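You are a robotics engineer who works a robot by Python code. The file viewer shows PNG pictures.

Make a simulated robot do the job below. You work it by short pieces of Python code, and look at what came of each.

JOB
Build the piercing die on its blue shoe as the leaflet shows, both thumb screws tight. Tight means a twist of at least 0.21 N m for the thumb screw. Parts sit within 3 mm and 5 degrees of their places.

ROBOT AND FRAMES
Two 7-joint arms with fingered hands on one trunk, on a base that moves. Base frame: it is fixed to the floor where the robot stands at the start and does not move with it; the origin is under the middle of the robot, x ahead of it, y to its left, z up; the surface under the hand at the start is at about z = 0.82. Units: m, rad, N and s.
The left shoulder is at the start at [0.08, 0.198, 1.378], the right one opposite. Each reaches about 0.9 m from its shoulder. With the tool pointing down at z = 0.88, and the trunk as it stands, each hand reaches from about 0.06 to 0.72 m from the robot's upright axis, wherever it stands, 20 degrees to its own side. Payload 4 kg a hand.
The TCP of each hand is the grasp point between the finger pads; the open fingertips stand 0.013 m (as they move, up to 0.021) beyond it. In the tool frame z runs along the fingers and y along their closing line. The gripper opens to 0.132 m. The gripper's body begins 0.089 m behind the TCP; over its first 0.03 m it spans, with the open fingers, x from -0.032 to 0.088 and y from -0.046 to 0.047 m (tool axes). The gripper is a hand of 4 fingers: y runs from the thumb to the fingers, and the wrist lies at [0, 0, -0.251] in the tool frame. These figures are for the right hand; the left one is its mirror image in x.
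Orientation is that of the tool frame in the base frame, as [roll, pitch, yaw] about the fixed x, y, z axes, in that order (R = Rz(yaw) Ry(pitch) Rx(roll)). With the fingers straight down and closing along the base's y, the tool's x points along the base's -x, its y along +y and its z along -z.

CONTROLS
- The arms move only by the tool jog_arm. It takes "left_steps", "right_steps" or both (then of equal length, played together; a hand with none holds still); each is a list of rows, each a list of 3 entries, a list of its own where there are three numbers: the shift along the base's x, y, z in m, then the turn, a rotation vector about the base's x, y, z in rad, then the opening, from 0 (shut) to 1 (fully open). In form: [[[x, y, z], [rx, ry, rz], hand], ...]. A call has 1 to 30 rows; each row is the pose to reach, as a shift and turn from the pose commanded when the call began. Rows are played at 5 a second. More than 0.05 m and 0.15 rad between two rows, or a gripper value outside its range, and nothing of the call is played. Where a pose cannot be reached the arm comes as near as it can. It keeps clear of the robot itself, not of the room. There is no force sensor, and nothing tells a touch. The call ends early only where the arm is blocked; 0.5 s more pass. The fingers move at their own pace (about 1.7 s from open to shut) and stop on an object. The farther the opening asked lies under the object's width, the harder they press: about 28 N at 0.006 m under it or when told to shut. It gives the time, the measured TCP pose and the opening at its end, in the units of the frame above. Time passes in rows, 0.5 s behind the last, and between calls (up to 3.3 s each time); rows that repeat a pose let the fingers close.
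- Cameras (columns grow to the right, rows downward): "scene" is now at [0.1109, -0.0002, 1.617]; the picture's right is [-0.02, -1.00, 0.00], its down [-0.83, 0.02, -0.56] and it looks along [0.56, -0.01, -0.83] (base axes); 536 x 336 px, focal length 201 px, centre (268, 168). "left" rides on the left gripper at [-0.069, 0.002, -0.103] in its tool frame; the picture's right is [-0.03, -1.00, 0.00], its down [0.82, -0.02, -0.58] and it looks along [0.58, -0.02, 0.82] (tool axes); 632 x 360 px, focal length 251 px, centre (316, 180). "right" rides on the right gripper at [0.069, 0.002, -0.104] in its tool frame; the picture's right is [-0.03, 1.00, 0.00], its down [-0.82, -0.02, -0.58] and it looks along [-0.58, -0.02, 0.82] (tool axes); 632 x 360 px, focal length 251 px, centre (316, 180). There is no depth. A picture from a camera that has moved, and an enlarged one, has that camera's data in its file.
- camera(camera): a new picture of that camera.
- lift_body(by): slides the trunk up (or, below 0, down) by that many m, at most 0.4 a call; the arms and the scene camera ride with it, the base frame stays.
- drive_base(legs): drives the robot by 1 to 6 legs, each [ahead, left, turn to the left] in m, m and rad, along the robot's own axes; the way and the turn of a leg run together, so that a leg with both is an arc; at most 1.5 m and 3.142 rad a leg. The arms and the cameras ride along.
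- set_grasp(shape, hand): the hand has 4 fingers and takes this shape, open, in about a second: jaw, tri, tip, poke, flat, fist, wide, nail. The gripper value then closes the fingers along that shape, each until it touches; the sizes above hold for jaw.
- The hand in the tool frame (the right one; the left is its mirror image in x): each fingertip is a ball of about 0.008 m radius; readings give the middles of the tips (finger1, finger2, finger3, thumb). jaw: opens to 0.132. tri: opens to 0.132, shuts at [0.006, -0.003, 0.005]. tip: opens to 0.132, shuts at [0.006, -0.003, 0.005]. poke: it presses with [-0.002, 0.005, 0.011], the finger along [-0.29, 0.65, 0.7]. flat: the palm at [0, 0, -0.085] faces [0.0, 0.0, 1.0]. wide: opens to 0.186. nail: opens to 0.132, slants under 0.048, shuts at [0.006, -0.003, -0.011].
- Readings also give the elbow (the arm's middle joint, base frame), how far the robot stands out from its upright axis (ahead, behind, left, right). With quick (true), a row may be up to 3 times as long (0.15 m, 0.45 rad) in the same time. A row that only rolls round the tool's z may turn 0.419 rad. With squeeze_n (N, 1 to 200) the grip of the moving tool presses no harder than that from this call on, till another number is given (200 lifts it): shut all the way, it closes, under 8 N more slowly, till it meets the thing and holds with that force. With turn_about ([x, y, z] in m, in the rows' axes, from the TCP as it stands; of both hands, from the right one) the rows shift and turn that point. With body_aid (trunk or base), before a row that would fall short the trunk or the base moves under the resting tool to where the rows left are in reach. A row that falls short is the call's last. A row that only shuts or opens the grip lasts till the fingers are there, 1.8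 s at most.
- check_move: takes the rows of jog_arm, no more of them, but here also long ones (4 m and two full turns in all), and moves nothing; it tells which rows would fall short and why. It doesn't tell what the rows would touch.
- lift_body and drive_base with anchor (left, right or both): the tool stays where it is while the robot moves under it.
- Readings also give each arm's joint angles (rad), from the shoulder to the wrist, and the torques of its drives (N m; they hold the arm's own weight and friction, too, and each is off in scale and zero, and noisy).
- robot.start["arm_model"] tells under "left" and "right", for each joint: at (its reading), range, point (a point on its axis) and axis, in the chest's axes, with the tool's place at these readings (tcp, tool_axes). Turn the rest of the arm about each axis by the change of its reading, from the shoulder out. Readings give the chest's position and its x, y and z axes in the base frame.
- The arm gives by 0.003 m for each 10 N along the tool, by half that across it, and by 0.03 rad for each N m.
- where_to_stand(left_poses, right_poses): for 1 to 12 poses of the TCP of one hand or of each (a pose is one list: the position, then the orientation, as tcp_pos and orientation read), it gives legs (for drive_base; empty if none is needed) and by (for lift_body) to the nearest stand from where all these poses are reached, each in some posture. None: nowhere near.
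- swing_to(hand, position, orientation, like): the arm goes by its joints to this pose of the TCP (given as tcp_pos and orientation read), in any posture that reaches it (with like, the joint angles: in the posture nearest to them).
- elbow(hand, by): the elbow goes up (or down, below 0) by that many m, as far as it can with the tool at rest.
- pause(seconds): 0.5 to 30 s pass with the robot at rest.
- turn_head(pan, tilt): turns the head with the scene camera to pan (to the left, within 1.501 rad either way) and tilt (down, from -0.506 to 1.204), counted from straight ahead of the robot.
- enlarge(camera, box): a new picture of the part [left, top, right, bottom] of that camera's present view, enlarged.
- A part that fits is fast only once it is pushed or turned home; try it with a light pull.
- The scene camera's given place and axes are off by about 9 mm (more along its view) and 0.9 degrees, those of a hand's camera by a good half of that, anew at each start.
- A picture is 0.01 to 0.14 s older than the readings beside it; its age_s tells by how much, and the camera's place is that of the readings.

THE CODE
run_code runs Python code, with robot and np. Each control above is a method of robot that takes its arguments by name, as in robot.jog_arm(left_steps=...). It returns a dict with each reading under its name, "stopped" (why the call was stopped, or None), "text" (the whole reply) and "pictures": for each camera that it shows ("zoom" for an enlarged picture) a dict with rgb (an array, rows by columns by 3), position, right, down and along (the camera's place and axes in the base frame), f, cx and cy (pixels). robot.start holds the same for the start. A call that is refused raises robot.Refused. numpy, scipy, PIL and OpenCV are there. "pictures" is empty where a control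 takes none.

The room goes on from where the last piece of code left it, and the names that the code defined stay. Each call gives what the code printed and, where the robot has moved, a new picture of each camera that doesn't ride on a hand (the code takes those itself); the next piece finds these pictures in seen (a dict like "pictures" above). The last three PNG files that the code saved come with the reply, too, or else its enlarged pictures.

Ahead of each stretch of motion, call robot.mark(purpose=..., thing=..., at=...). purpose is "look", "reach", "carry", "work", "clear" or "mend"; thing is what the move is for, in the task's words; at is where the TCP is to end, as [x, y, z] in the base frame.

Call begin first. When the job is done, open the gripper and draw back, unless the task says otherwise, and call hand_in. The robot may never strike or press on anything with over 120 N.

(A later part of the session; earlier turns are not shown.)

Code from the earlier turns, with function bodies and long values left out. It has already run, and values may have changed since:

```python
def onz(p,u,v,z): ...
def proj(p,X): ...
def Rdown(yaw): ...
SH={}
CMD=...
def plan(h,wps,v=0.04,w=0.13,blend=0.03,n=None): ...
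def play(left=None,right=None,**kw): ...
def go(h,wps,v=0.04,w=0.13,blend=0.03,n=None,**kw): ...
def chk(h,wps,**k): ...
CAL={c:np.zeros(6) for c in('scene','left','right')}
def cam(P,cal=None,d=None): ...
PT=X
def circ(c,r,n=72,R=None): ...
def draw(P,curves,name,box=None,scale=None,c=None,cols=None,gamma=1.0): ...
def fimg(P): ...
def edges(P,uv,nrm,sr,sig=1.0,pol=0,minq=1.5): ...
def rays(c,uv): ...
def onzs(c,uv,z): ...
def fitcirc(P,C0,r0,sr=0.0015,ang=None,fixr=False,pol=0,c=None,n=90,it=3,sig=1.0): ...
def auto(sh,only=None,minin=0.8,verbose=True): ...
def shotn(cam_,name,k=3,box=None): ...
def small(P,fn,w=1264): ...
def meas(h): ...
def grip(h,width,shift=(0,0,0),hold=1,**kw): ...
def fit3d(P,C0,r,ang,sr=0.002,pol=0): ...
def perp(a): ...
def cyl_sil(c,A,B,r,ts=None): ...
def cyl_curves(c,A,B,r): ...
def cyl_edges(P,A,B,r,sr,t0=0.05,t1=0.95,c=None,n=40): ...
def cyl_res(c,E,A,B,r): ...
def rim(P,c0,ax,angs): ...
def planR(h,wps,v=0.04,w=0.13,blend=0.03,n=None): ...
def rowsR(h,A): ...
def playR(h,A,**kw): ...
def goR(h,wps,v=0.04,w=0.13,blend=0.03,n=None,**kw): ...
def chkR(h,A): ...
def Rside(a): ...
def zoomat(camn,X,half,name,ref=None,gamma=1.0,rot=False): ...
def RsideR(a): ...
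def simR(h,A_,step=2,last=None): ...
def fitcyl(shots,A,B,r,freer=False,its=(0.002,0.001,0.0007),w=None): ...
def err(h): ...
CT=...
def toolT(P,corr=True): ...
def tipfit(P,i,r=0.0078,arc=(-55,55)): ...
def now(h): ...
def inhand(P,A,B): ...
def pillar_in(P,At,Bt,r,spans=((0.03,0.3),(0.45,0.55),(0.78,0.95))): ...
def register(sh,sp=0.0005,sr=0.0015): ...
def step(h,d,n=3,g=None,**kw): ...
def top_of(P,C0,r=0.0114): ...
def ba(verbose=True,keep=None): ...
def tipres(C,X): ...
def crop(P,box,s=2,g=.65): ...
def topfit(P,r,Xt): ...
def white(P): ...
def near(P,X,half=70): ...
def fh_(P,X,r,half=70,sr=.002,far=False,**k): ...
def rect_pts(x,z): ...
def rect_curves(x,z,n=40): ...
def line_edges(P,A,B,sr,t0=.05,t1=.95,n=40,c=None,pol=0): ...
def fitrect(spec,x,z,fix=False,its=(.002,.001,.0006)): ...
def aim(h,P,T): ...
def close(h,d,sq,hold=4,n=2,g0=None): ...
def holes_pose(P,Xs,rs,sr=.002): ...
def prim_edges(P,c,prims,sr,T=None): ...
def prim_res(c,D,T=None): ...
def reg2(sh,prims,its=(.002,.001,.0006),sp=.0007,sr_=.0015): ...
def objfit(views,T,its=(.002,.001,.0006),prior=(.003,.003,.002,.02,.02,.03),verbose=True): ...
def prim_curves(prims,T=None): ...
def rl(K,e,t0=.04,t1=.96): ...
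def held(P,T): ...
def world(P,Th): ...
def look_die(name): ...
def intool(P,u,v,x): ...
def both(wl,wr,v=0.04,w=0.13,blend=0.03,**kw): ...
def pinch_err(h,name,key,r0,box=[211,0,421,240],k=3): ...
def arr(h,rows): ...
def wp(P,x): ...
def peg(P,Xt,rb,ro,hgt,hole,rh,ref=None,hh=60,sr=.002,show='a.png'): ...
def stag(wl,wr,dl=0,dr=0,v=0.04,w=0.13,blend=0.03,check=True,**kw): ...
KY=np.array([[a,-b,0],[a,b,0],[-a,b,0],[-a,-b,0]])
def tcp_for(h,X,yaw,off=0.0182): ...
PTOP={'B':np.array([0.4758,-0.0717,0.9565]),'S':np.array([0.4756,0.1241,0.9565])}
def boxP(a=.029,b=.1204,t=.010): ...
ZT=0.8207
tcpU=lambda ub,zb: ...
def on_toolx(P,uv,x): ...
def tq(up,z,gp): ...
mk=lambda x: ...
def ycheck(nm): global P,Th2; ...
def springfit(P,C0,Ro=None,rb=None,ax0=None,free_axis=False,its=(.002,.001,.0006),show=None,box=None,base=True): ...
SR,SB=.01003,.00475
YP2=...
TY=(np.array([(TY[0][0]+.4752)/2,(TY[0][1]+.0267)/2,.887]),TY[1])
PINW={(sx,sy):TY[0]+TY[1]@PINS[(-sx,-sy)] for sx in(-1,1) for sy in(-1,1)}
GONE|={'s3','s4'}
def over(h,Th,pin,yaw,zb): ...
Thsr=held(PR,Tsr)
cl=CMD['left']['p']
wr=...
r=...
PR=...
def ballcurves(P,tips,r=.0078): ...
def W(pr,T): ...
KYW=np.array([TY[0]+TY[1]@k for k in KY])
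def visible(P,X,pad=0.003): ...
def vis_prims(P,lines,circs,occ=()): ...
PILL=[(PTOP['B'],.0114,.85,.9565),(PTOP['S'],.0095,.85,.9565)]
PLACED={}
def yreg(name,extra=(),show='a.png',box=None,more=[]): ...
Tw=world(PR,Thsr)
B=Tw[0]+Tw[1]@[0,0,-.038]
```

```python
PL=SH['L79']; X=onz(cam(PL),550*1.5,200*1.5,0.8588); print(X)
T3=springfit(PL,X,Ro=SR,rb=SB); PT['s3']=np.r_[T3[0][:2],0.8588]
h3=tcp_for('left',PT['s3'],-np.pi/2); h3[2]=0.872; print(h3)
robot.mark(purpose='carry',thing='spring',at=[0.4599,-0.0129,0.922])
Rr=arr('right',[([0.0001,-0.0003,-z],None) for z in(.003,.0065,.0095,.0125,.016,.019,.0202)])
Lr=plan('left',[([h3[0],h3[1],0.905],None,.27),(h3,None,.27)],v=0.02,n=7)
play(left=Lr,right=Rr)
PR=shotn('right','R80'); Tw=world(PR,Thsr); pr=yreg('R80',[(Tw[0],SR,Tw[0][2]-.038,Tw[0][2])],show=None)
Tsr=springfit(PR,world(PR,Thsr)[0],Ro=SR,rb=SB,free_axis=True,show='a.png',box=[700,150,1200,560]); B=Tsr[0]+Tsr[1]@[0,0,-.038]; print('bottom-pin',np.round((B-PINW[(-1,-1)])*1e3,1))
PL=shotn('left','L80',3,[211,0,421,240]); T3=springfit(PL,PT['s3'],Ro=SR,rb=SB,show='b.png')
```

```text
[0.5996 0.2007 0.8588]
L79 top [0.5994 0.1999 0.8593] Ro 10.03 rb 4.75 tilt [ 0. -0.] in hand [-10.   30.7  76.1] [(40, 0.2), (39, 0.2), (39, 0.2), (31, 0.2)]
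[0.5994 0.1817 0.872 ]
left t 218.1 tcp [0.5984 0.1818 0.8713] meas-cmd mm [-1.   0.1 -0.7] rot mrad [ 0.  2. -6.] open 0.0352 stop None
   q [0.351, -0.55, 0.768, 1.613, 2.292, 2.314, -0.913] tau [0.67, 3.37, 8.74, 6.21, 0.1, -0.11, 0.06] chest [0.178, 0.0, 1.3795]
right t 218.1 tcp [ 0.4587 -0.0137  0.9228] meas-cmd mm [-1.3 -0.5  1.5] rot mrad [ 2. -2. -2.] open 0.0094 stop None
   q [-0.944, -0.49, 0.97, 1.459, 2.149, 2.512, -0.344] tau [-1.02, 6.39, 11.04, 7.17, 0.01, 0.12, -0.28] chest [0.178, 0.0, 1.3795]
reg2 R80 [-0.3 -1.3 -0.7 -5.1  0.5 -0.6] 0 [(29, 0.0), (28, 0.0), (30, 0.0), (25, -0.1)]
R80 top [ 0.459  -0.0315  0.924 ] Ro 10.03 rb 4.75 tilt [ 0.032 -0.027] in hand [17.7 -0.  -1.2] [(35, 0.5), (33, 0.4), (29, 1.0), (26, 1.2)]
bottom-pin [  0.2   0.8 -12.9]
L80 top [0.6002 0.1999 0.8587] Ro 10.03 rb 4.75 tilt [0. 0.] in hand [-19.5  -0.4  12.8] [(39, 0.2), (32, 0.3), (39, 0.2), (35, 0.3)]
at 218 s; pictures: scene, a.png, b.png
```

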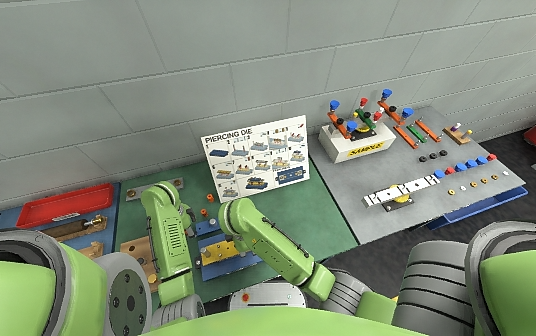

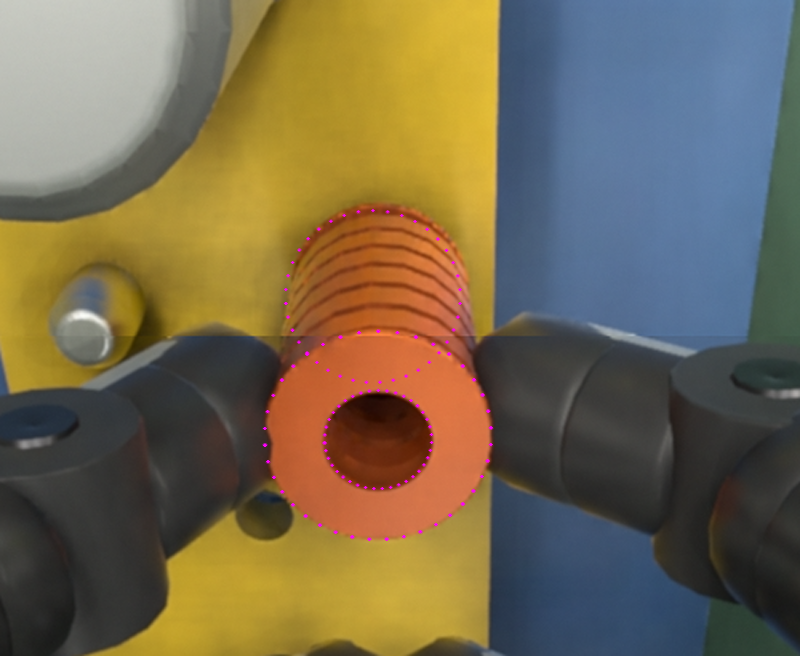

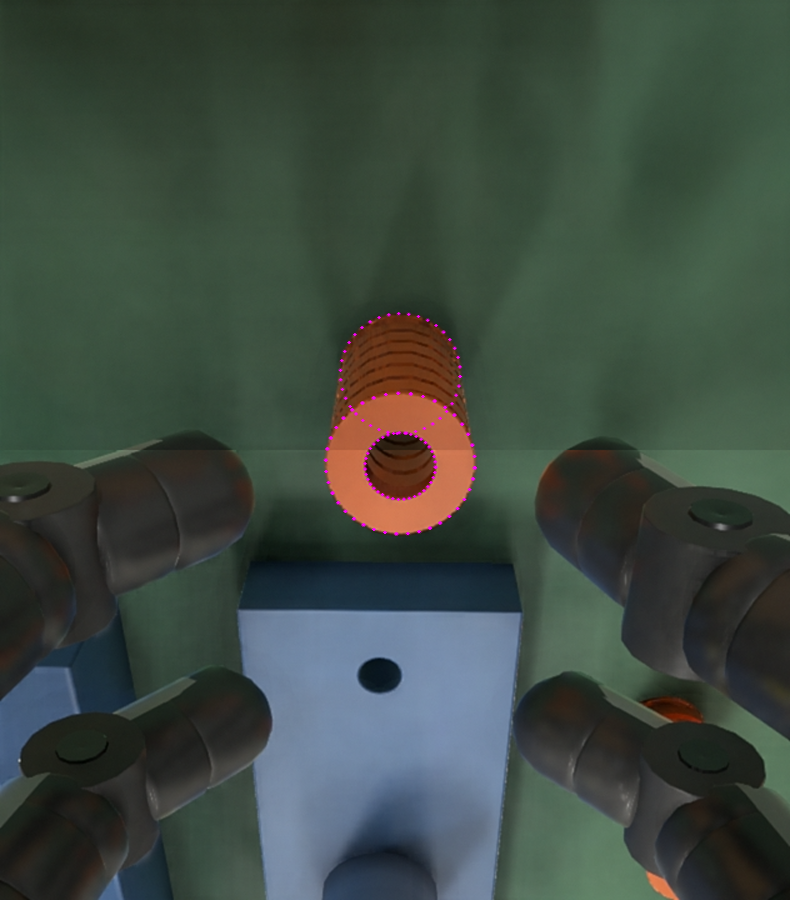

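```python
PLACED[(-1,-1)]=1
def toHand(P,T,want):
    t,R=toolT(P); return T[0]-(t+R@np.array(want))
d=toHand(PL,T3,[-.0182,0,-.0025]); print(d)
robot.mark(purpose='clear',thing='spring',at=[0.52,-0.26,0.99])
play(right=arr('right',[([0,0,0],.25),([0,0,0.0005],.25)]))
robot.mark(purpose='reach',thing='spring (left hand); the right hand draws back',at=[float(x) for x in CMD['left']['p']+d])
cr=CMD['right']['p']
wl=[(CMD['left']['p']+d*[.8,.8,1],None,None)]
wr=[(cr+[0,0,.06],None,None),([0.49,-0.12,0.995],None,None),([0.53,-0.24,0.99],None,None)]
stag(wl,wr,4,0,v=0.035,blend=0.025)
PL=shotn('left','L81',3,[211,0,421,240]); T3=springfit(PL,PT['s3'],Ro=SR,rb=SB,show='b.png')
S=zoomat('scene',np.array([0.4756,0.0262,0.89]),32,'c.png')
```

```text
[ 0.0004  0.0013 -0.0153]
right t 219.8 tcp [ 0.4594 -0.0132  0.924 ] meas-cmd mm [-0.6 -0.   2.2] rot mrad [ 2. -0. -2.] open 0.0343 stop None
   q [-0.942, -0.487, 0.972, 1.454, 2.147, 2.515, -0.347] tau [-0.57, 6.19, 11.06, 7.18, -0.08, 0.14, -0.39] chest [0.1777, -0.0001, 1.3796]
10 ['every row is in reach']
left t 222.4 tcp [0.6016 0.1822 0.8582] meas-cmd mm [ 1.9 -0.5  1.5] rot mrad [ 0.  1. -6.] open 0.0352 stop None
   q [0.358, -0.494, 0.66, 1.634, 2.33, 2.257, -0.88] tau [0.13, 4.35, 8.22, 5.66, -0.02, -0.02, 0.04] chest [0.1787, 0.0002, 1.3818]
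right t 222.4 tcp [ 0.5292 -0.2385  0.99  ] meas-cmd mm [-0.8  1.5  0. ] rot mrad [ 3. -0. -2.] open 0.0343 stop None
   q [-0.215, -0.672, 1.449, 1.19, 2.096, 2.583, -1.129] tau [-1.82, 6.53, 11.82, 7.41, -0.15, 0.09, -0.31] chest [0.1787, 0.0002, 1.3818]
L81 top [0.5994 0.1997 0.8588] Ro 10.03 rb 4.75 tilt [0. 0.] in hand [-18.2   1.4  -0.5] [(40, 0.1), (34, 0.4), (39, 0.2), (33, 0.3)]
at 222 s; pictures: scene, b.png, c.png
```

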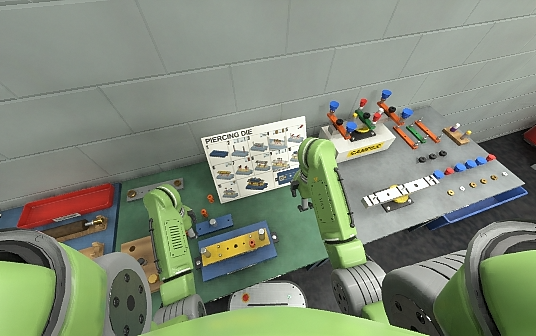

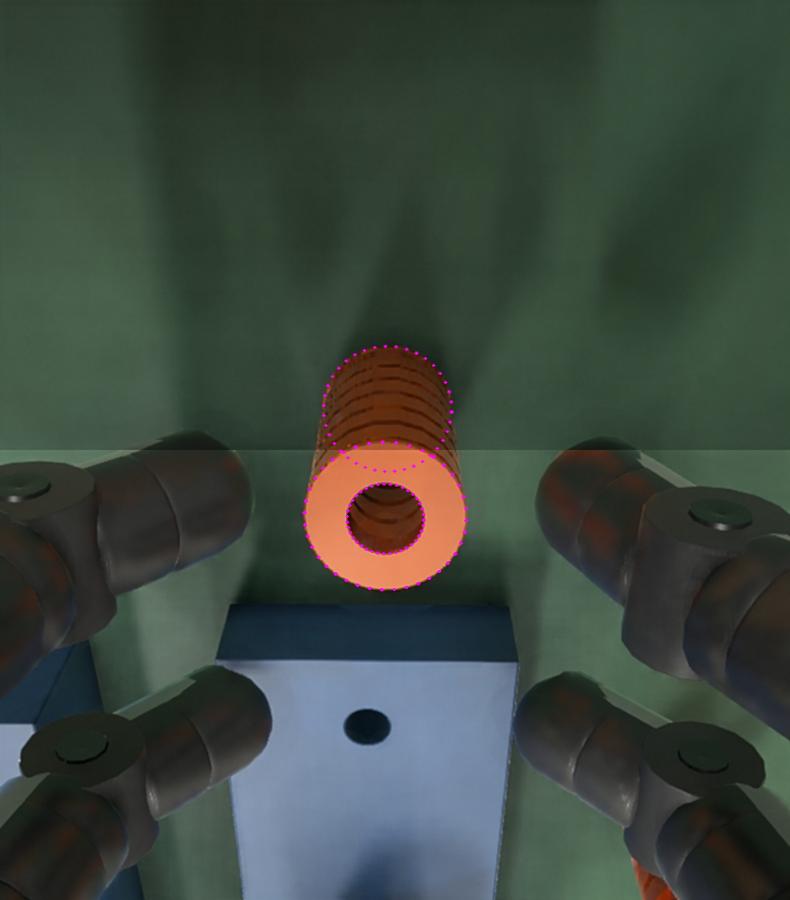

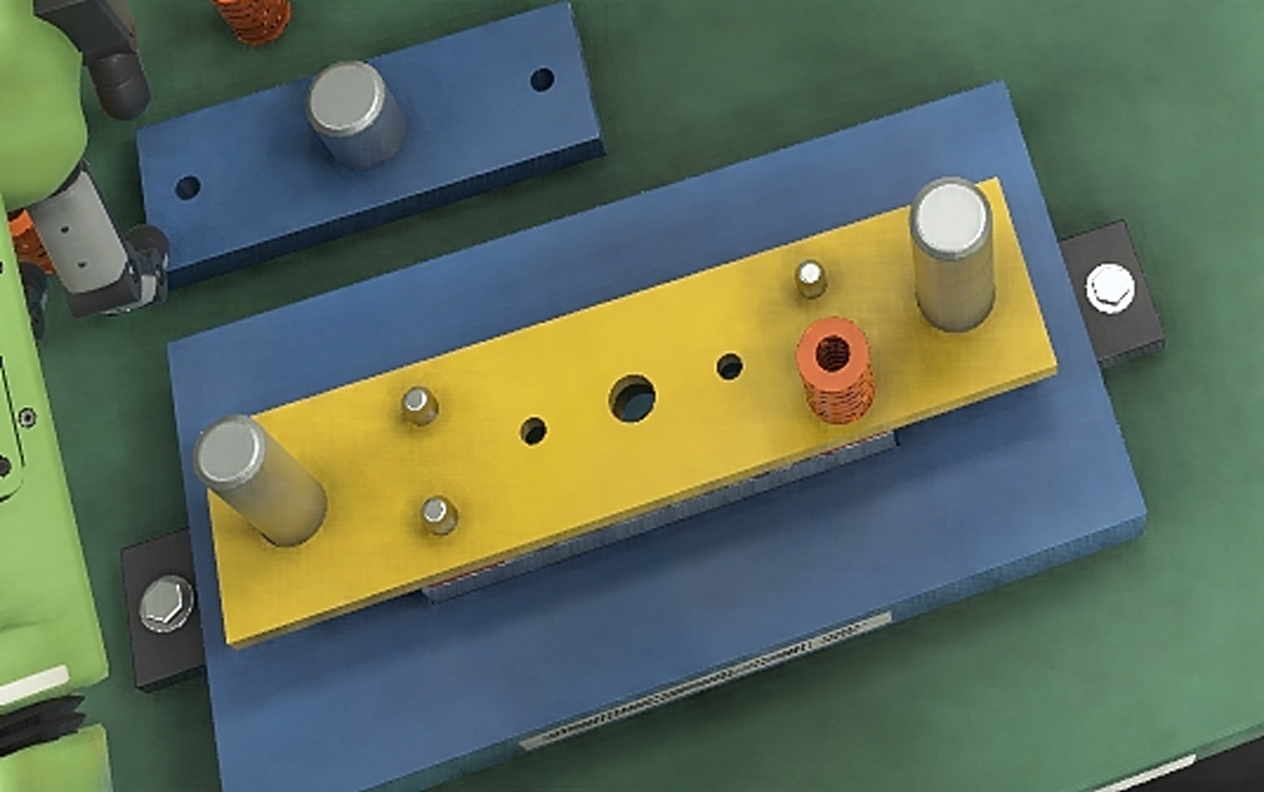

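```python
close('left',[-0.0012,0.0001,-0.0022],8,hold=8,n=1,g0=.235)
PL=shotn('left','L82',3,[211,0,421,240]); Tsl=springfit(PL,T3[0],Ro=SR,rb=SB,free_axis=True,show='b.png'); Thsl=held(PL,Tsl)
```

```text
left t 225.0 tcp [0.5989 0.1831 0.855 ] meas-cmd mm [0.4 0.3 0.5] rot mrad [ 0.  1. -6.] open 0.0088 stop None
   q [0.36, -0.494, 0.649, 1.634, 2.34, 2.241, -0.871] tau [0.29, 4.02, 8.18, 5.97, -0.01, -0.06, 0.03] chest [0.1789, 0.0002, 1.3818]
   tips [[-0.0179, 0.0154, 0.0052], [0.0181, 0.0054, 0.0044], [0.0177, -0.0064, 0.0037], [-0.018, -0.014, 0.0051]]
L82 top [0.5989 0.2    0.8589] Ro 10.03 rb 4.75 tilt [0.006 0.013] in hand [-17.8   1.1  -4.2] [(39, 0.1), (33, 0.5), (39, 0.2), (35, 0.4)]
at 225 s; pictures: scene, b.png
```

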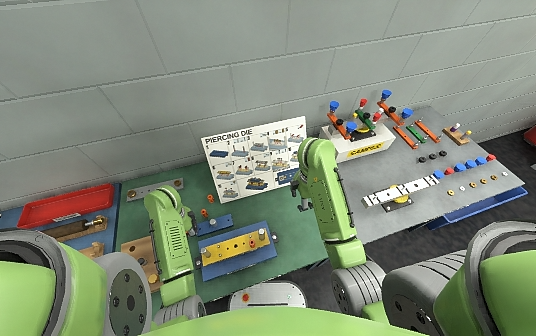

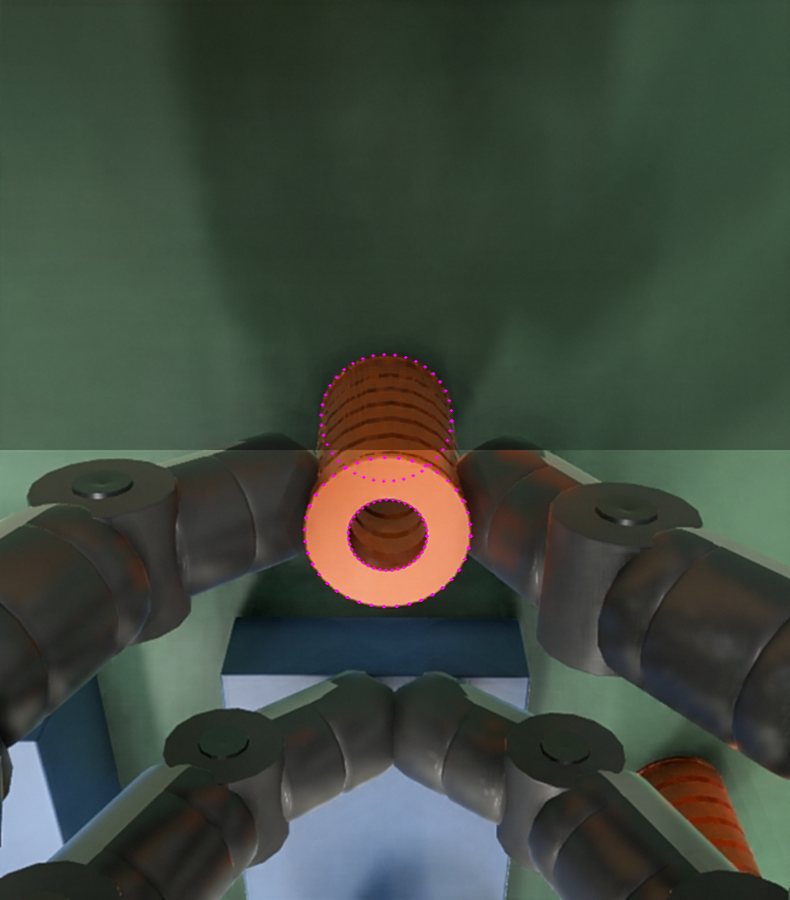

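```python
Thsl=(Thsl[0],Rdown(0).T@np.eye(3)) if False else Thsl
def sp_bottom(P,Th): Tw=world(P,Th); return Tw[0]+Tw[1]@[0,0,-.038]
tl_=over('left',Thsl,PINW[(-1,1)],-np.pi/2,0.906); print(tl_)
robot.mark(purpose='carry',thing='spring',at=[float(x) for x in tl_])
cl=CMD['left']['p']
wl=[(cl+[0,0,.065],None,None),([0.585,0.085,0.95],None,None),([tl_[0]+.012,tl_[1],0.952],None,None),(tl_,None,None)]
t_=chk('left',wl,v=0.028,blend=0.035)
if 'short' not in t_:
    go('left',wl,v=0.028,blend=0.035)
    PL=shotn('left','L83'); Tw=world(PL,Thsl); pr=yreg('L83',[(Tw[0],SR,Tw[0][2]-.038,Tw[0][2])])
    Tsl=springfit(PL,world(PL,Thsl)[0],Ro=SR,rb=SB,free_axis=True,show='b.png',box=[700,150,1200,560])
    print('bottom-pin',np.round((sp_bottom(PL,Thsl)-PINW[(-1,1)])*1e3,1),np.round((Tsl[0]+Tsl[1]@[0,0,-.038]-PINW[(-1,1)])*1e3,1))
```

```text
[0.4614 0.0662 0.9398]
12 every row is in reach
left t 227.9 tcp [0.4618 0.0667 0.9407] meas-cmd mm [0.4 0.5 0.9] rot mrad [-0. -2. -6.] open 0.0087 stop None
   q [-0.288, -0.85, 0.707, 2.133, 2.051, 2.63, -0.511] tau [0.71, -1.43, 6.45, 5.55, -0.03, 0.05, 0.02] chest [0.1784, 0.0002, 1.3818]
reg2 L83 [-0.1  1.2 -0.6 -0.3 -3.8 -5.6] 0 [(29, 0.0), (30, 0.0), (30, -0.1), (36, 0.2)]
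L83 top [0.461  0.0831 0.9448] Ro 10.03 rb 4.75 tilt [0.001 0.019] in hand [-17.5   1.1  -3.6] [(37, 0.2), (39, 0.5), (35, 0.1), (34, 0.7)]
bottom-pin [ 0.5 -0.6  8.5] [ 0.5 -1.1  7.8]
at 228 s; pictures: scene, a.png, b.png
```

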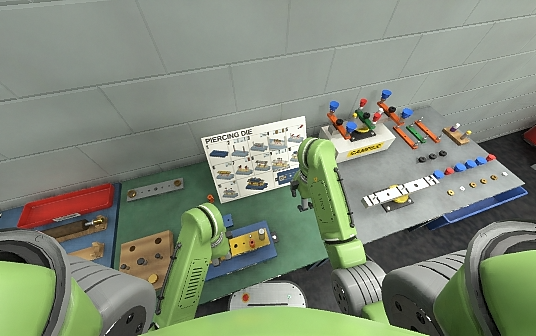

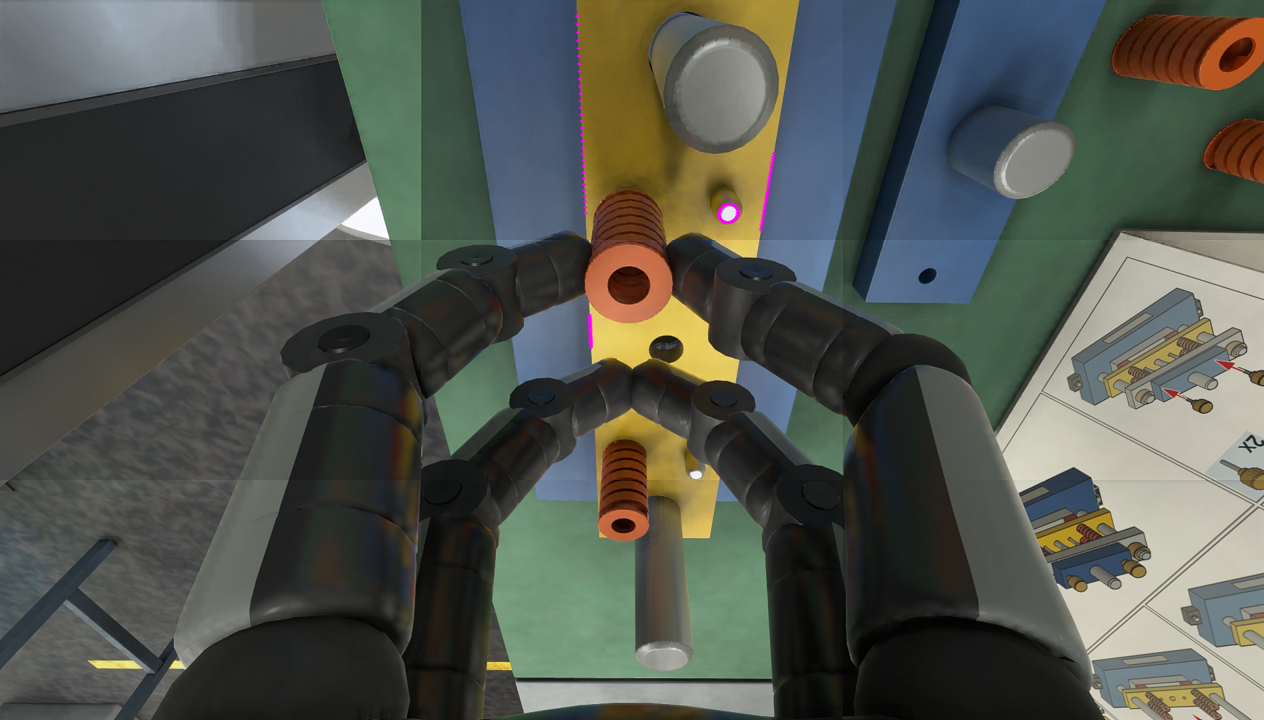

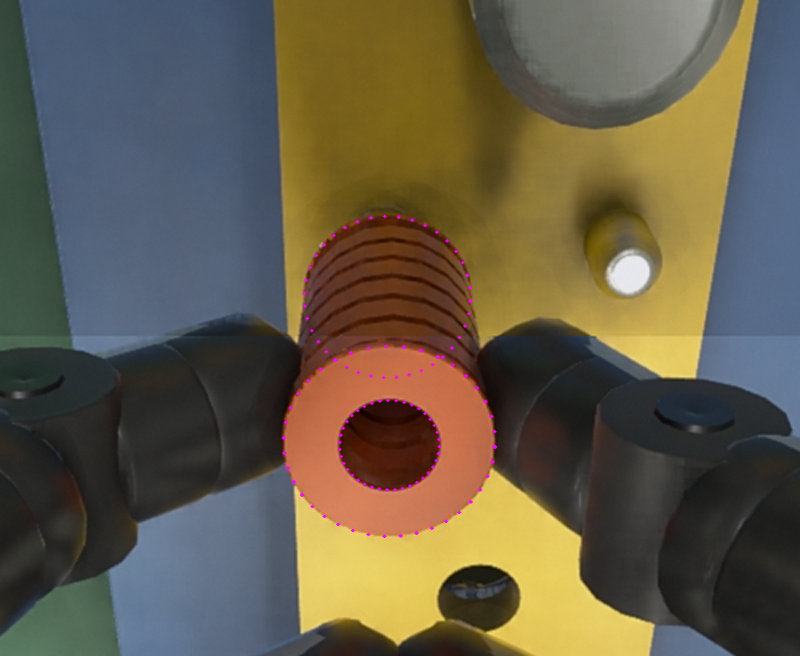

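```python
def lower(h,dxy,dz):
    zs=np.array([.15,.32,.47,.62,.79,.94,1])*dz
    return play(**{h:arr(h,[([dxy[0]*min(1,(i+1)/2),dxy[1]*min(1,(i+1)/2),-z],None) for i,z in enumerate(zs)])})
lower('left',[-0.0005,0.0006],0.0197)
PL=shotn('left','L84'); Tw=world(PL,Thsl); pr=yreg('L84',[(Tw[0],SR,Tw[0][2]-.038,Tw[0][2])],show=None)
Tsl=springfit(PL,world(PL,Thsl)[0],Ro=SR,rb=SB,free_axis=True,show='b.png',box=[700,150,1200,560])
print('bottom-pin',np.round((sp_bottom(PL,Thsl)-PINW[(-1,1)])*1e3,1),np.round((Tsl[0]+Tsl[1]@[0,0,-.038]-PINW[(-1,1)])*1e3,1))
```

```text
left t 229.5 tcp [0.4612 0.0686 0.9209] meas-cmd mm [0.3 1.8 0.8] rot mrad [-2.  1. -4.] open 0.0088 stop None
   q [-0.283, -0.796, 0.592, 2.149, 2.136, 2.529, -0.431] tau [0.18, -1.1, 6.11, 5.9, 0.01, -0.07, 0.03] chest [0.1782, 0.0001, 1.3818]
reg2 L84 [-0.6  0.  -0.1  0.3  1.4 -3.1] 0 [(29, 0.2), (30, -0.1)]
L84 top [0.46   0.0827 0.9227] Ro 10.03 rb 4.75 tilt [-0.029  0.008] in hand [-17.1   1.2  -2.9] [(34, 1.0), (37, 0.5), (39, 0.2), (31, 1.2)]
bottom-pin [ -0.2  -0.7 -13. ] [ -0.1  -2.7 -14.3]
at 230 s; pictures: scene, b.png
```

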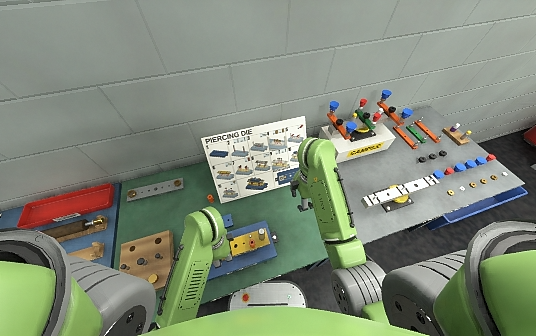

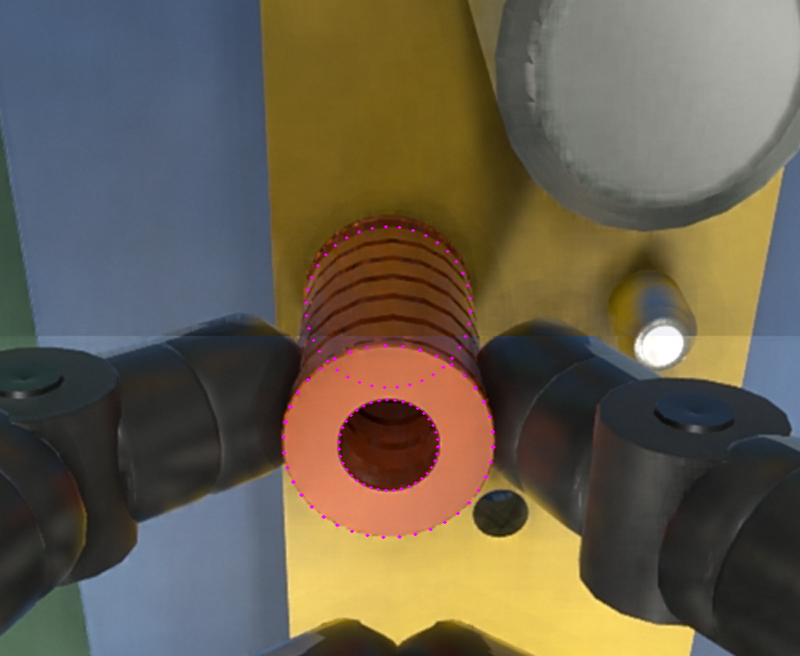

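```python
PLACED[(-1,1)]=1
robot.mark(purpose='clear',thing='spring',at=[0.461,0.067,0.955])
play(left=arr('left',[([0,0,0],.25),([0,0,0.0005],.25)]))
y2=-0.663; h2=tcp_for('left',PT['s2'],y2); h2[2]=0.872
robot.mark(purpose='reach',thing='spring',at=[float(x) for x in h2])
cl=CMD['left']['p']
wl=[(cl+[0,0,.036],None,None),([0.55,0.07,0.952],-1.35,.27),([h2[0],h2[1],0.925],y2,None),(h2,None,None)]
t_=chk('left',wl,v=0.035,blend=0.02)
if 'short' not in t_:
    go('left',wl,v=0.035,blend=0.02)
    PL=shotn('left','L85'); T2=springfit(PL,PT['s2'],Ro=SR,rb=SB,show='b.png'); d=toHand(PL,T2,[-.0182,0,-.0025]); print(d)
```

```text
left t 231.3 tcp [0.4615 0.0659 0.9209] meas-cmd mm [ 0.6 -0.9  0.3] rot mrad [-2. -2. -7.] open 0.0328 stop None
   q [-0.29, -0.798, 0.593, 2.15, 2.133, 2.532, -0.429] tau [-0.02, -1.55, 5.96, 5.76, -0.06, 0.03, 0.05] chest [0.1782, 0.0001, 1.3818]
12 every row is in reach
left t 234.2 tcp [0.6693 0.1121 0.8726] meas-cmd mm [-0.8 -0.9  0.6] rot mrad [ 1.  3. -4.] open 0.0345 stop None
   q [0.147, -0.099, 0.349, 1.642, 2.213, 2.424, 0.126] tau [-0.18, 7.71, 8.46, 6.05, 0.06, -0.12, 0.05] chest [0.179, -0.0, 1.3818]
L85 top [0.6559 0.1239 0.8591] Ro 10.03 rb 4.75 tilt [-0. -0.] in hand [-18.   -1.7  13.7] [(38, 0.2), (30, 0.7), (35, 0.3), (29, 0.4)]
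[ 0.0012  0.0012 -0.0162]
at 234 s; pictures: scene, b.png
```

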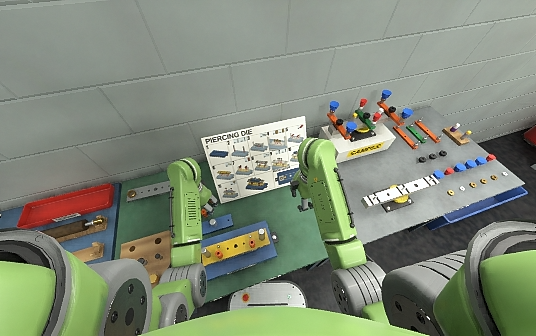

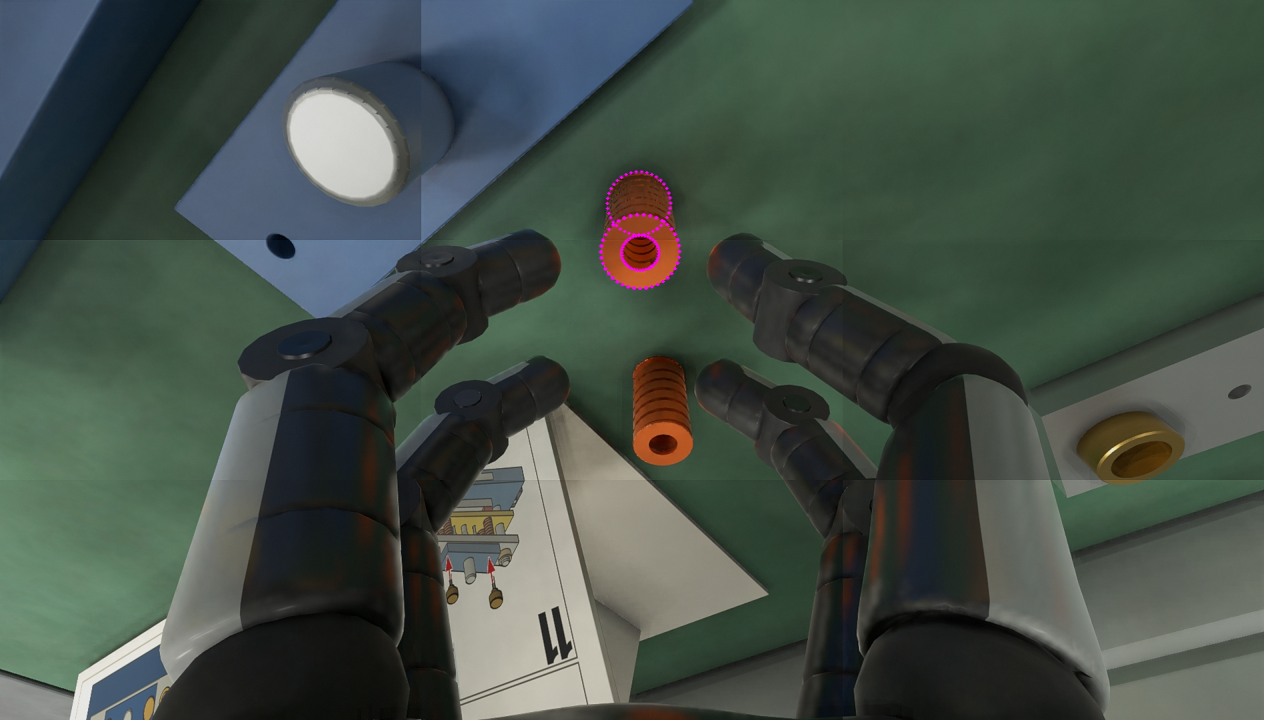

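```python
def grab(h,T0,nm,want,fit,g0=.235,sq=8,hold=8,d0=None,box=[211,0,421,240],tol=.0022):
    if d0 is not None: step(h,d0*[.85,.85,1],4)
    P=shotn(h,nm+'a',3,box); T=fit(P,T0,False); d=toHand(P,T,want); print('rest',np.round(d*1e3,1))
    if np.linalg.norm(d[:2])>tol*2: return P,T,None
    close(h,d*[.75,.75,.9],sq,hold=hold,n=1,g0=g0)
    P=shotn(h,nm+'b',3,box); T=fit(P,T,True); return P,T,held(P,T)
sfit=lambda P,T,free: springfit(P,T[0],Ro=SR,rb=SB,free_axis=free,show='b.png')
PL,Tsl,Thsl=grab('left',T2,'L86',[-.0182,0,-.0025],sfit,d0=d)
```

```text
left t 235.2 tcp [0.6705 0.1138 0.857 ] meas-cmd mm [-0.6 -0.2  1.2] rot mrad [ 1.  3. -4.] open 0.0345 stop None
   q [0.155, -0.08, 0.304, 1.623, 2.272, 2.342, 0.175] tau [-0.15, 7.8, 8.64, 6.01, 0.06, -0.11, 0.09] chest [0.1795, -0.0, 1.3836]
L86a top [0.6545 0.1239 0.8602] Ro 10.03 rb 4.75 tilt [-0. -0.] in hand [-18.    2.   -2.3] [(39, 0.1), (35, 0.9), (38, 0.4), (31, 0.5)]
rest [-1.1 -1.7 -0.2]
left t 237.7 tcp [0.67   0.112  0.8563] meas-cmd mm [-0.3 -0.7  0.7] rot mrad [ 2.  1. -4.] open 0.0104 stop None
   q [0.15, -0.082, 0.302, 1.627, 2.274, 2.337, 0.182] tau [0.18, 7.97, 8.63, 6.06, 0.0, -0.04, 0.02] chest [0.1795, -0.0, 1.3836]
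   tips [[-0.018, 0.0146, 0.0046], [0.0178, 0.005, 0.004], [0.019, -0.0062, 0.0035], [-0.0178, -0.0145, 0.0052]]
L86b top [0.6555 0.1258 0.8597] Ro 10.03 rb 4.75 tilt [-0.012  0.006] in hand [-18.8  -0.4  -3.5] [(39, 0.2), (35, 0.9), (39, 0.8), (37, 0.3)]
at 238 s; pictures: scene, b.png
```

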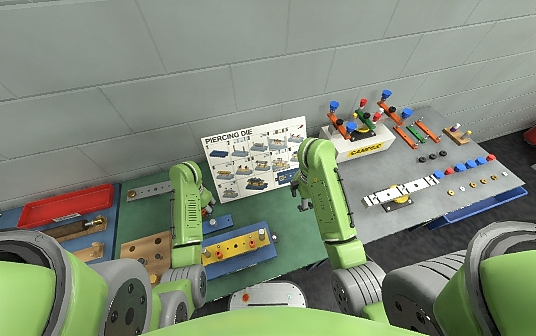

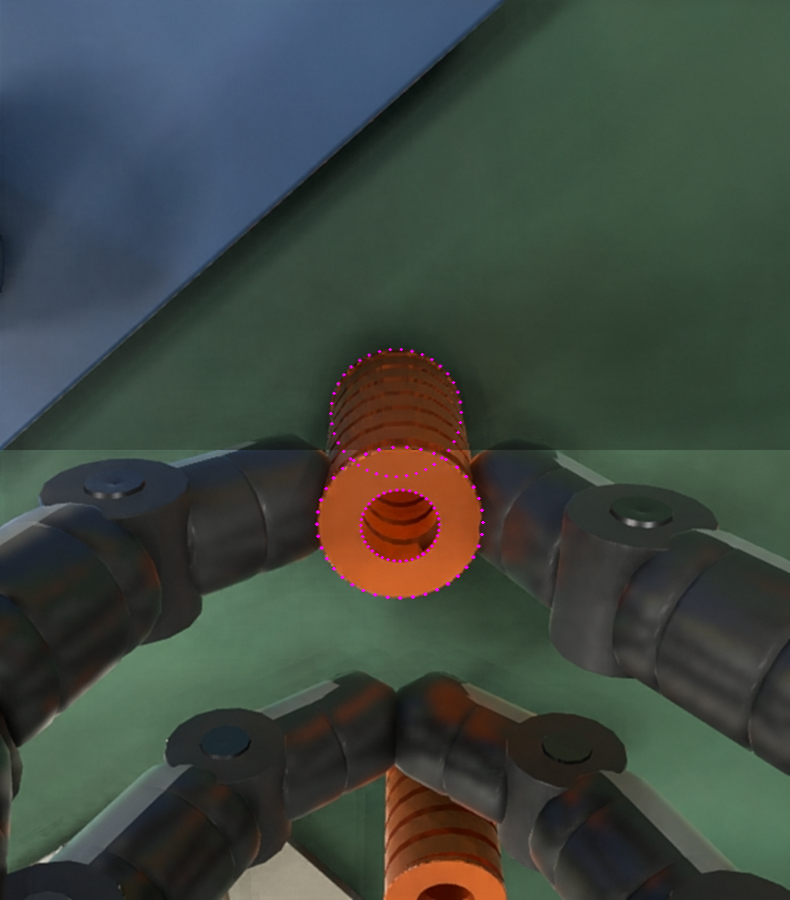

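```python
GONE|={'s2'}
def sp_hover(key,wl,nm):
    global PL,Tsl
    t_=chk('left',wl,v=0.028,blend=0.035)
    if 'short' in t_: return None
    go('left',wl,v=0.028,blend=0.035)
    return sp_look(key,nm)
def sp_look(key,nm):
    global PL,Tsl
    PL=shotn('left',nm); Tw=world(PL,Thsl); pr=yreg(nm,[(Tw[0],SR,Tw[0][2]-.038,Tw[0][2])])
    Tsl=springfit(PL,world(PL,Thsl)[0],Ro=SR,rb=SB,free_axis=True,show='b.png',box=[700,150,1200,560],its=(.001,.0005))
    e=sp_bottom(PL,Thsl)-PINW[key]; print('bottom-pin',np.round(e*1e3,1),np.round((Tsl[0]+Tsl[1]@[0,0,-.038]-PINW[key])*1e3,1)); return e
tl_=over('left',Thsl,PINW[(1,1)],y2,0.906); print(tl_)
robot.mark(purpose='carry',thing='spring',at=[float(x) for x in tl_])
cl=CMD['left']['p']
e=sp_hover((1,1),[(cl+[0,0,.075],None,None),([0.58,0.085,0.953],None,None),([tl_[0]+.008,tl_[1],0.953],None,None),(tl_,None,None)],'L87')
```

```text
[0.5052 0.0729 0.9405]
11 every row is in reach
left t 240.2 tcp [0.5061 0.0725 0.9401] meas-cmd mm [ 0.9 -0.4 -0.4] rot mrad [ 2. -3. -4.] open 0.0103 stop None
   q [-0.152, -0.665, 0.635, 2.084, 1.876, 2.826, 0.087] tau [0.21, 0.37, 7.0, 5.74, 0.05, 0.04, 0.06] chest [0.1768, -0.0007, 1.3833]
reg2 L87 [-0.1 -0.4  0.2  0.5  1.7 -0.3] 0 [(29, 0.0), (29, 0.0), (35, -0.2)]
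L87 top [0.4913 0.0847 0.9437] Ro 10.03 rb 4.75 tilt [-0.012 -0.   ] in hand [-18.7  -0.4  -3.1] [(36, 0.2), (24, 0.8), (36, 0.6), (37, 0.4)]
bottom-pin [0.8 0.  7.1] [ 0.9 -0.1  6.7]
at 240 s; pictures: scene, a.png, b.png
```

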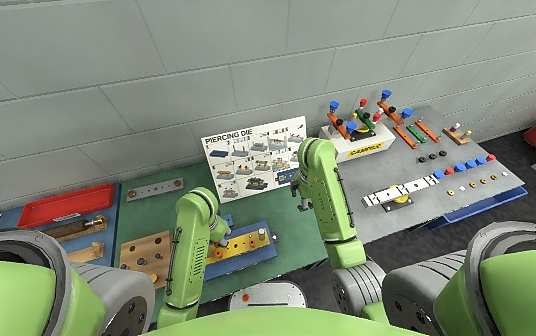

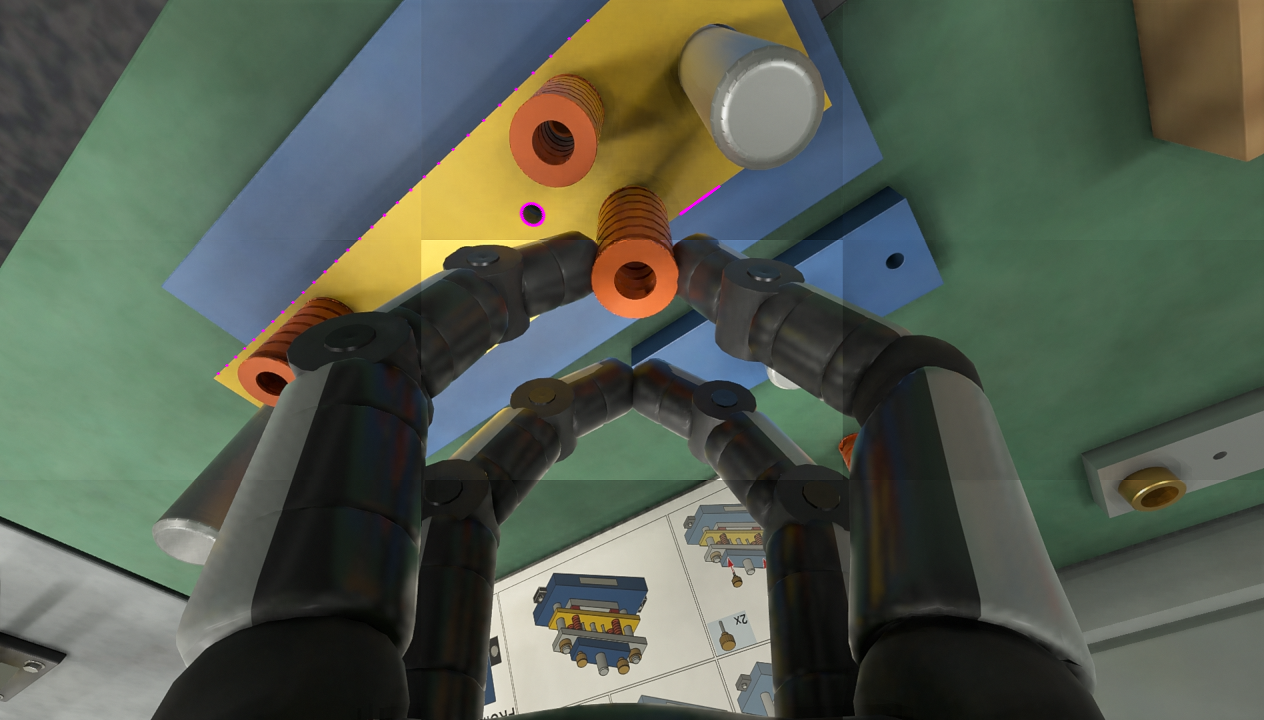

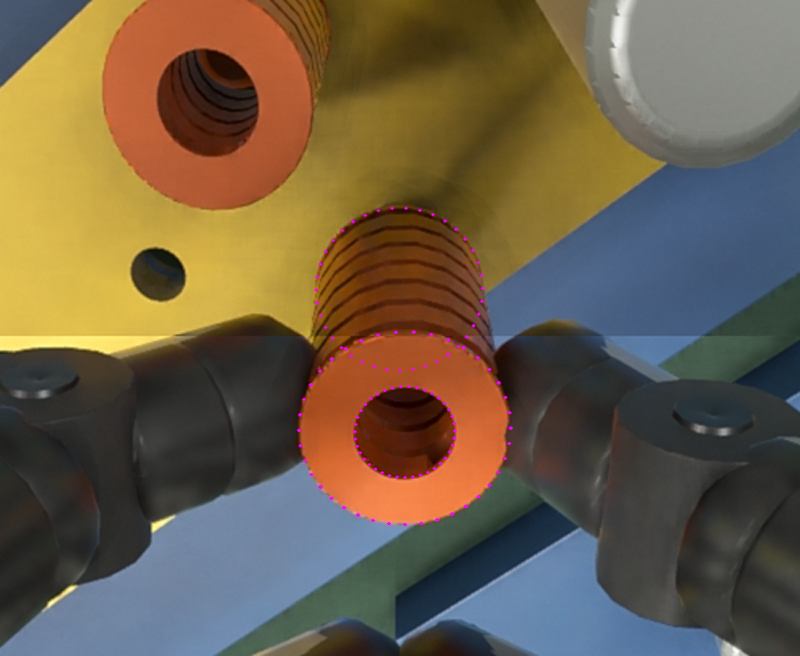

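```python
lower('left',[-0.0007,0.0],0.0186)
e=sp_look((1,1),'L88')
```

```text
left t 242.1 tcp [0.5037 0.0738 0.9221] meas-cmd mm [-0.8  0.9  0.2] rot mrad [ 2. -0. -4.] open 0.0103 stop None
   q [-0.152, -0.616, 0.511, 2.11, 2.009, 2.679, 0.22] tau [-0.18, 0.42, 6.63, 6.02, -0.03, 0.1, 0.09] chest [0.1773, 0.0003, 1.3849]
reg2 L88 [-0.1 -0.1 -0.1  0.1  0.5 -0.7] 0 [(28, 0.0)]
L88 top [0.4898 0.0843 0.9258] Ro 10.03 rb 4.75 tilt [-0.021 -0.013] in hand [-18.7  -0.3  -3. ] [(38, 0.1), (25, 0.8), (35, 0.6), (27, 0.7)]
bottom-pin [ -0.8  -0.4 -10.7] [ -0.1  -0.8 -11.2]
at 242 s; pictures: scene, a.png, b.png
```

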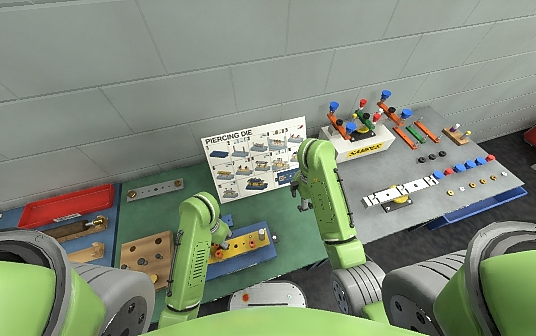

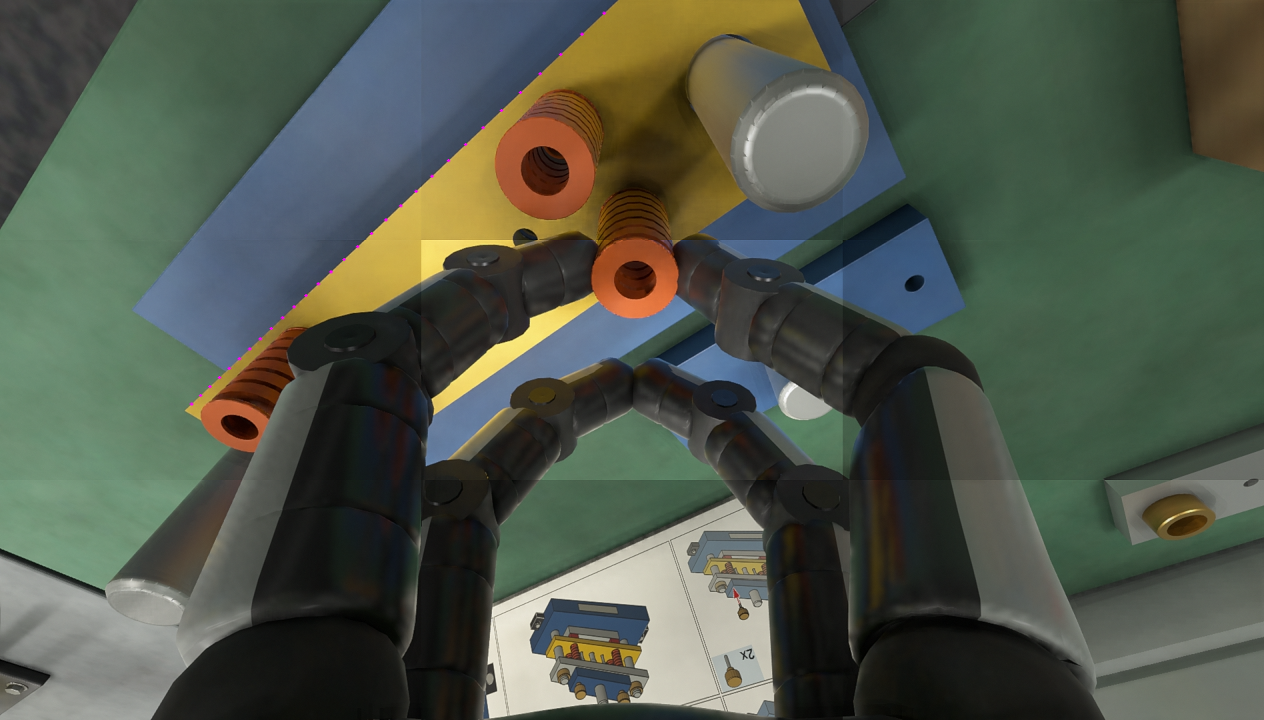

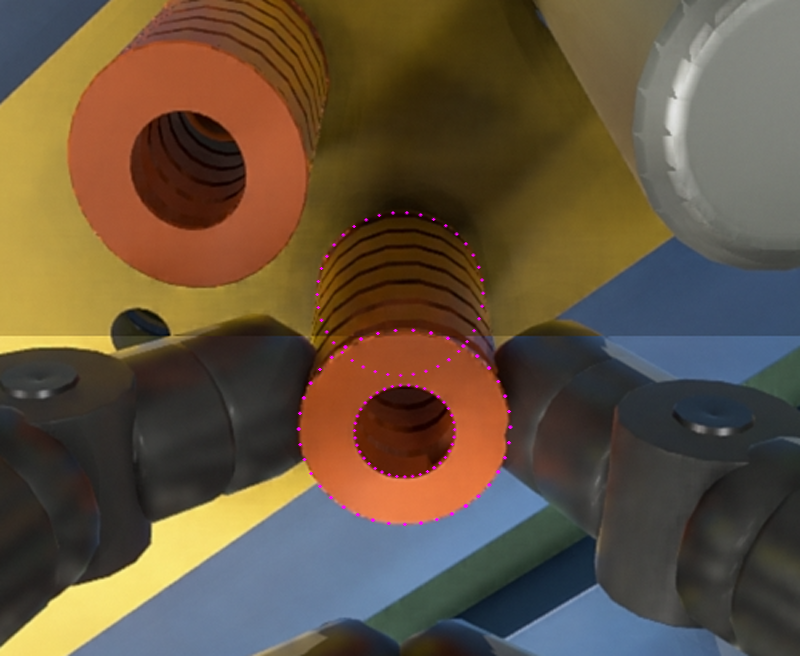

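```python
c85=cam(SH['L85']); print(onz(c85,563*1.5,403*1.5,ZT),onz(c85,768*1.5,595*1.5,ZT))
PLACED[(1,1)]=1
y1=1.45; h1=tcp_for('left',PT['s1'],y1); h1[2]=0.872
cl=CMD['left']['p']
wl=[(cl+[0,0,.036],None,None),([0.58,0.09,0.955],-0.05,.27),([h1[0]-.015,h1[1]+.004,0.93],y1-.1,None),([h1[0],h1[1],0.895],y1,None),(h1,None,None)]
t_=chk('left',wl,v=0.035,w=0.14,blend=0.02)
if 'short' not in t_:
    robot.mark(purpose='clear',thing='spring',at=[0.505,0.073,0.957])
    play(left=arr('left',[([0,0,0],.24),([0,0,0.0003],.24)]))
    robot.mark(purpose='reach',thing='spring',at=[float(x) for x in h1])
    go('left',wl,v=0.035,w=0.14,blend=0.02)
    PL=shotn('left','L89'); T1=springfit(PL,PT['s1'],Ro=SR,rb=SB,show='b.png',its=(.003,.0015,.0006)); d=toHand(PL,T1,[-.0182,0,-.0025]); print(d)
```

```text
[0.7031 0.0494 0.8207] [0.884  0.0469 0.8207]
19 every row is in reach
left t 243.4 tcp [0.5038 0.0729 0.9233] meas-cmd mm [-0.7 -0.   1.1] rot mrad [ 2. -0. -4.] open 0.0323 stop None
   q [-0.155, -0.616, 0.513, 2.112, 2.005, 2.683, 0.22] tau [0.25, 0.77, 6.28, 5.49, 0.02, -0.03, 0.03] chest [0.1772, 0.0003, 1.3849]
left t 247.6 tcp [0.717  0.1068 0.8734] meas-cmd mm [-0.3 -0.6  1.4] rot mrad [ -1.   5. -10.] open 0.0358 stop None
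   q [0.157, 0.213, 0.012, 1.656, 2.227, 2.412, 2.236] tau [0.71, 10.66, 8.16, 5.56, 0.1, 0.02, 0.04] chest [0.1783, -0.0011, 1.3864]
L89 top [0.7146 0.0889 0.8582] Ro 10.03 rb 4.75 tilt [0. 0.] in hand [-18.5   0.4  14.5] [(38, 0.2), (32, 0.8), (38, 0.3), (31, 0.3)]
[ 0.0003 -0.0004 -0.017 ]
at 248 s; pictures: scene, b.png
```

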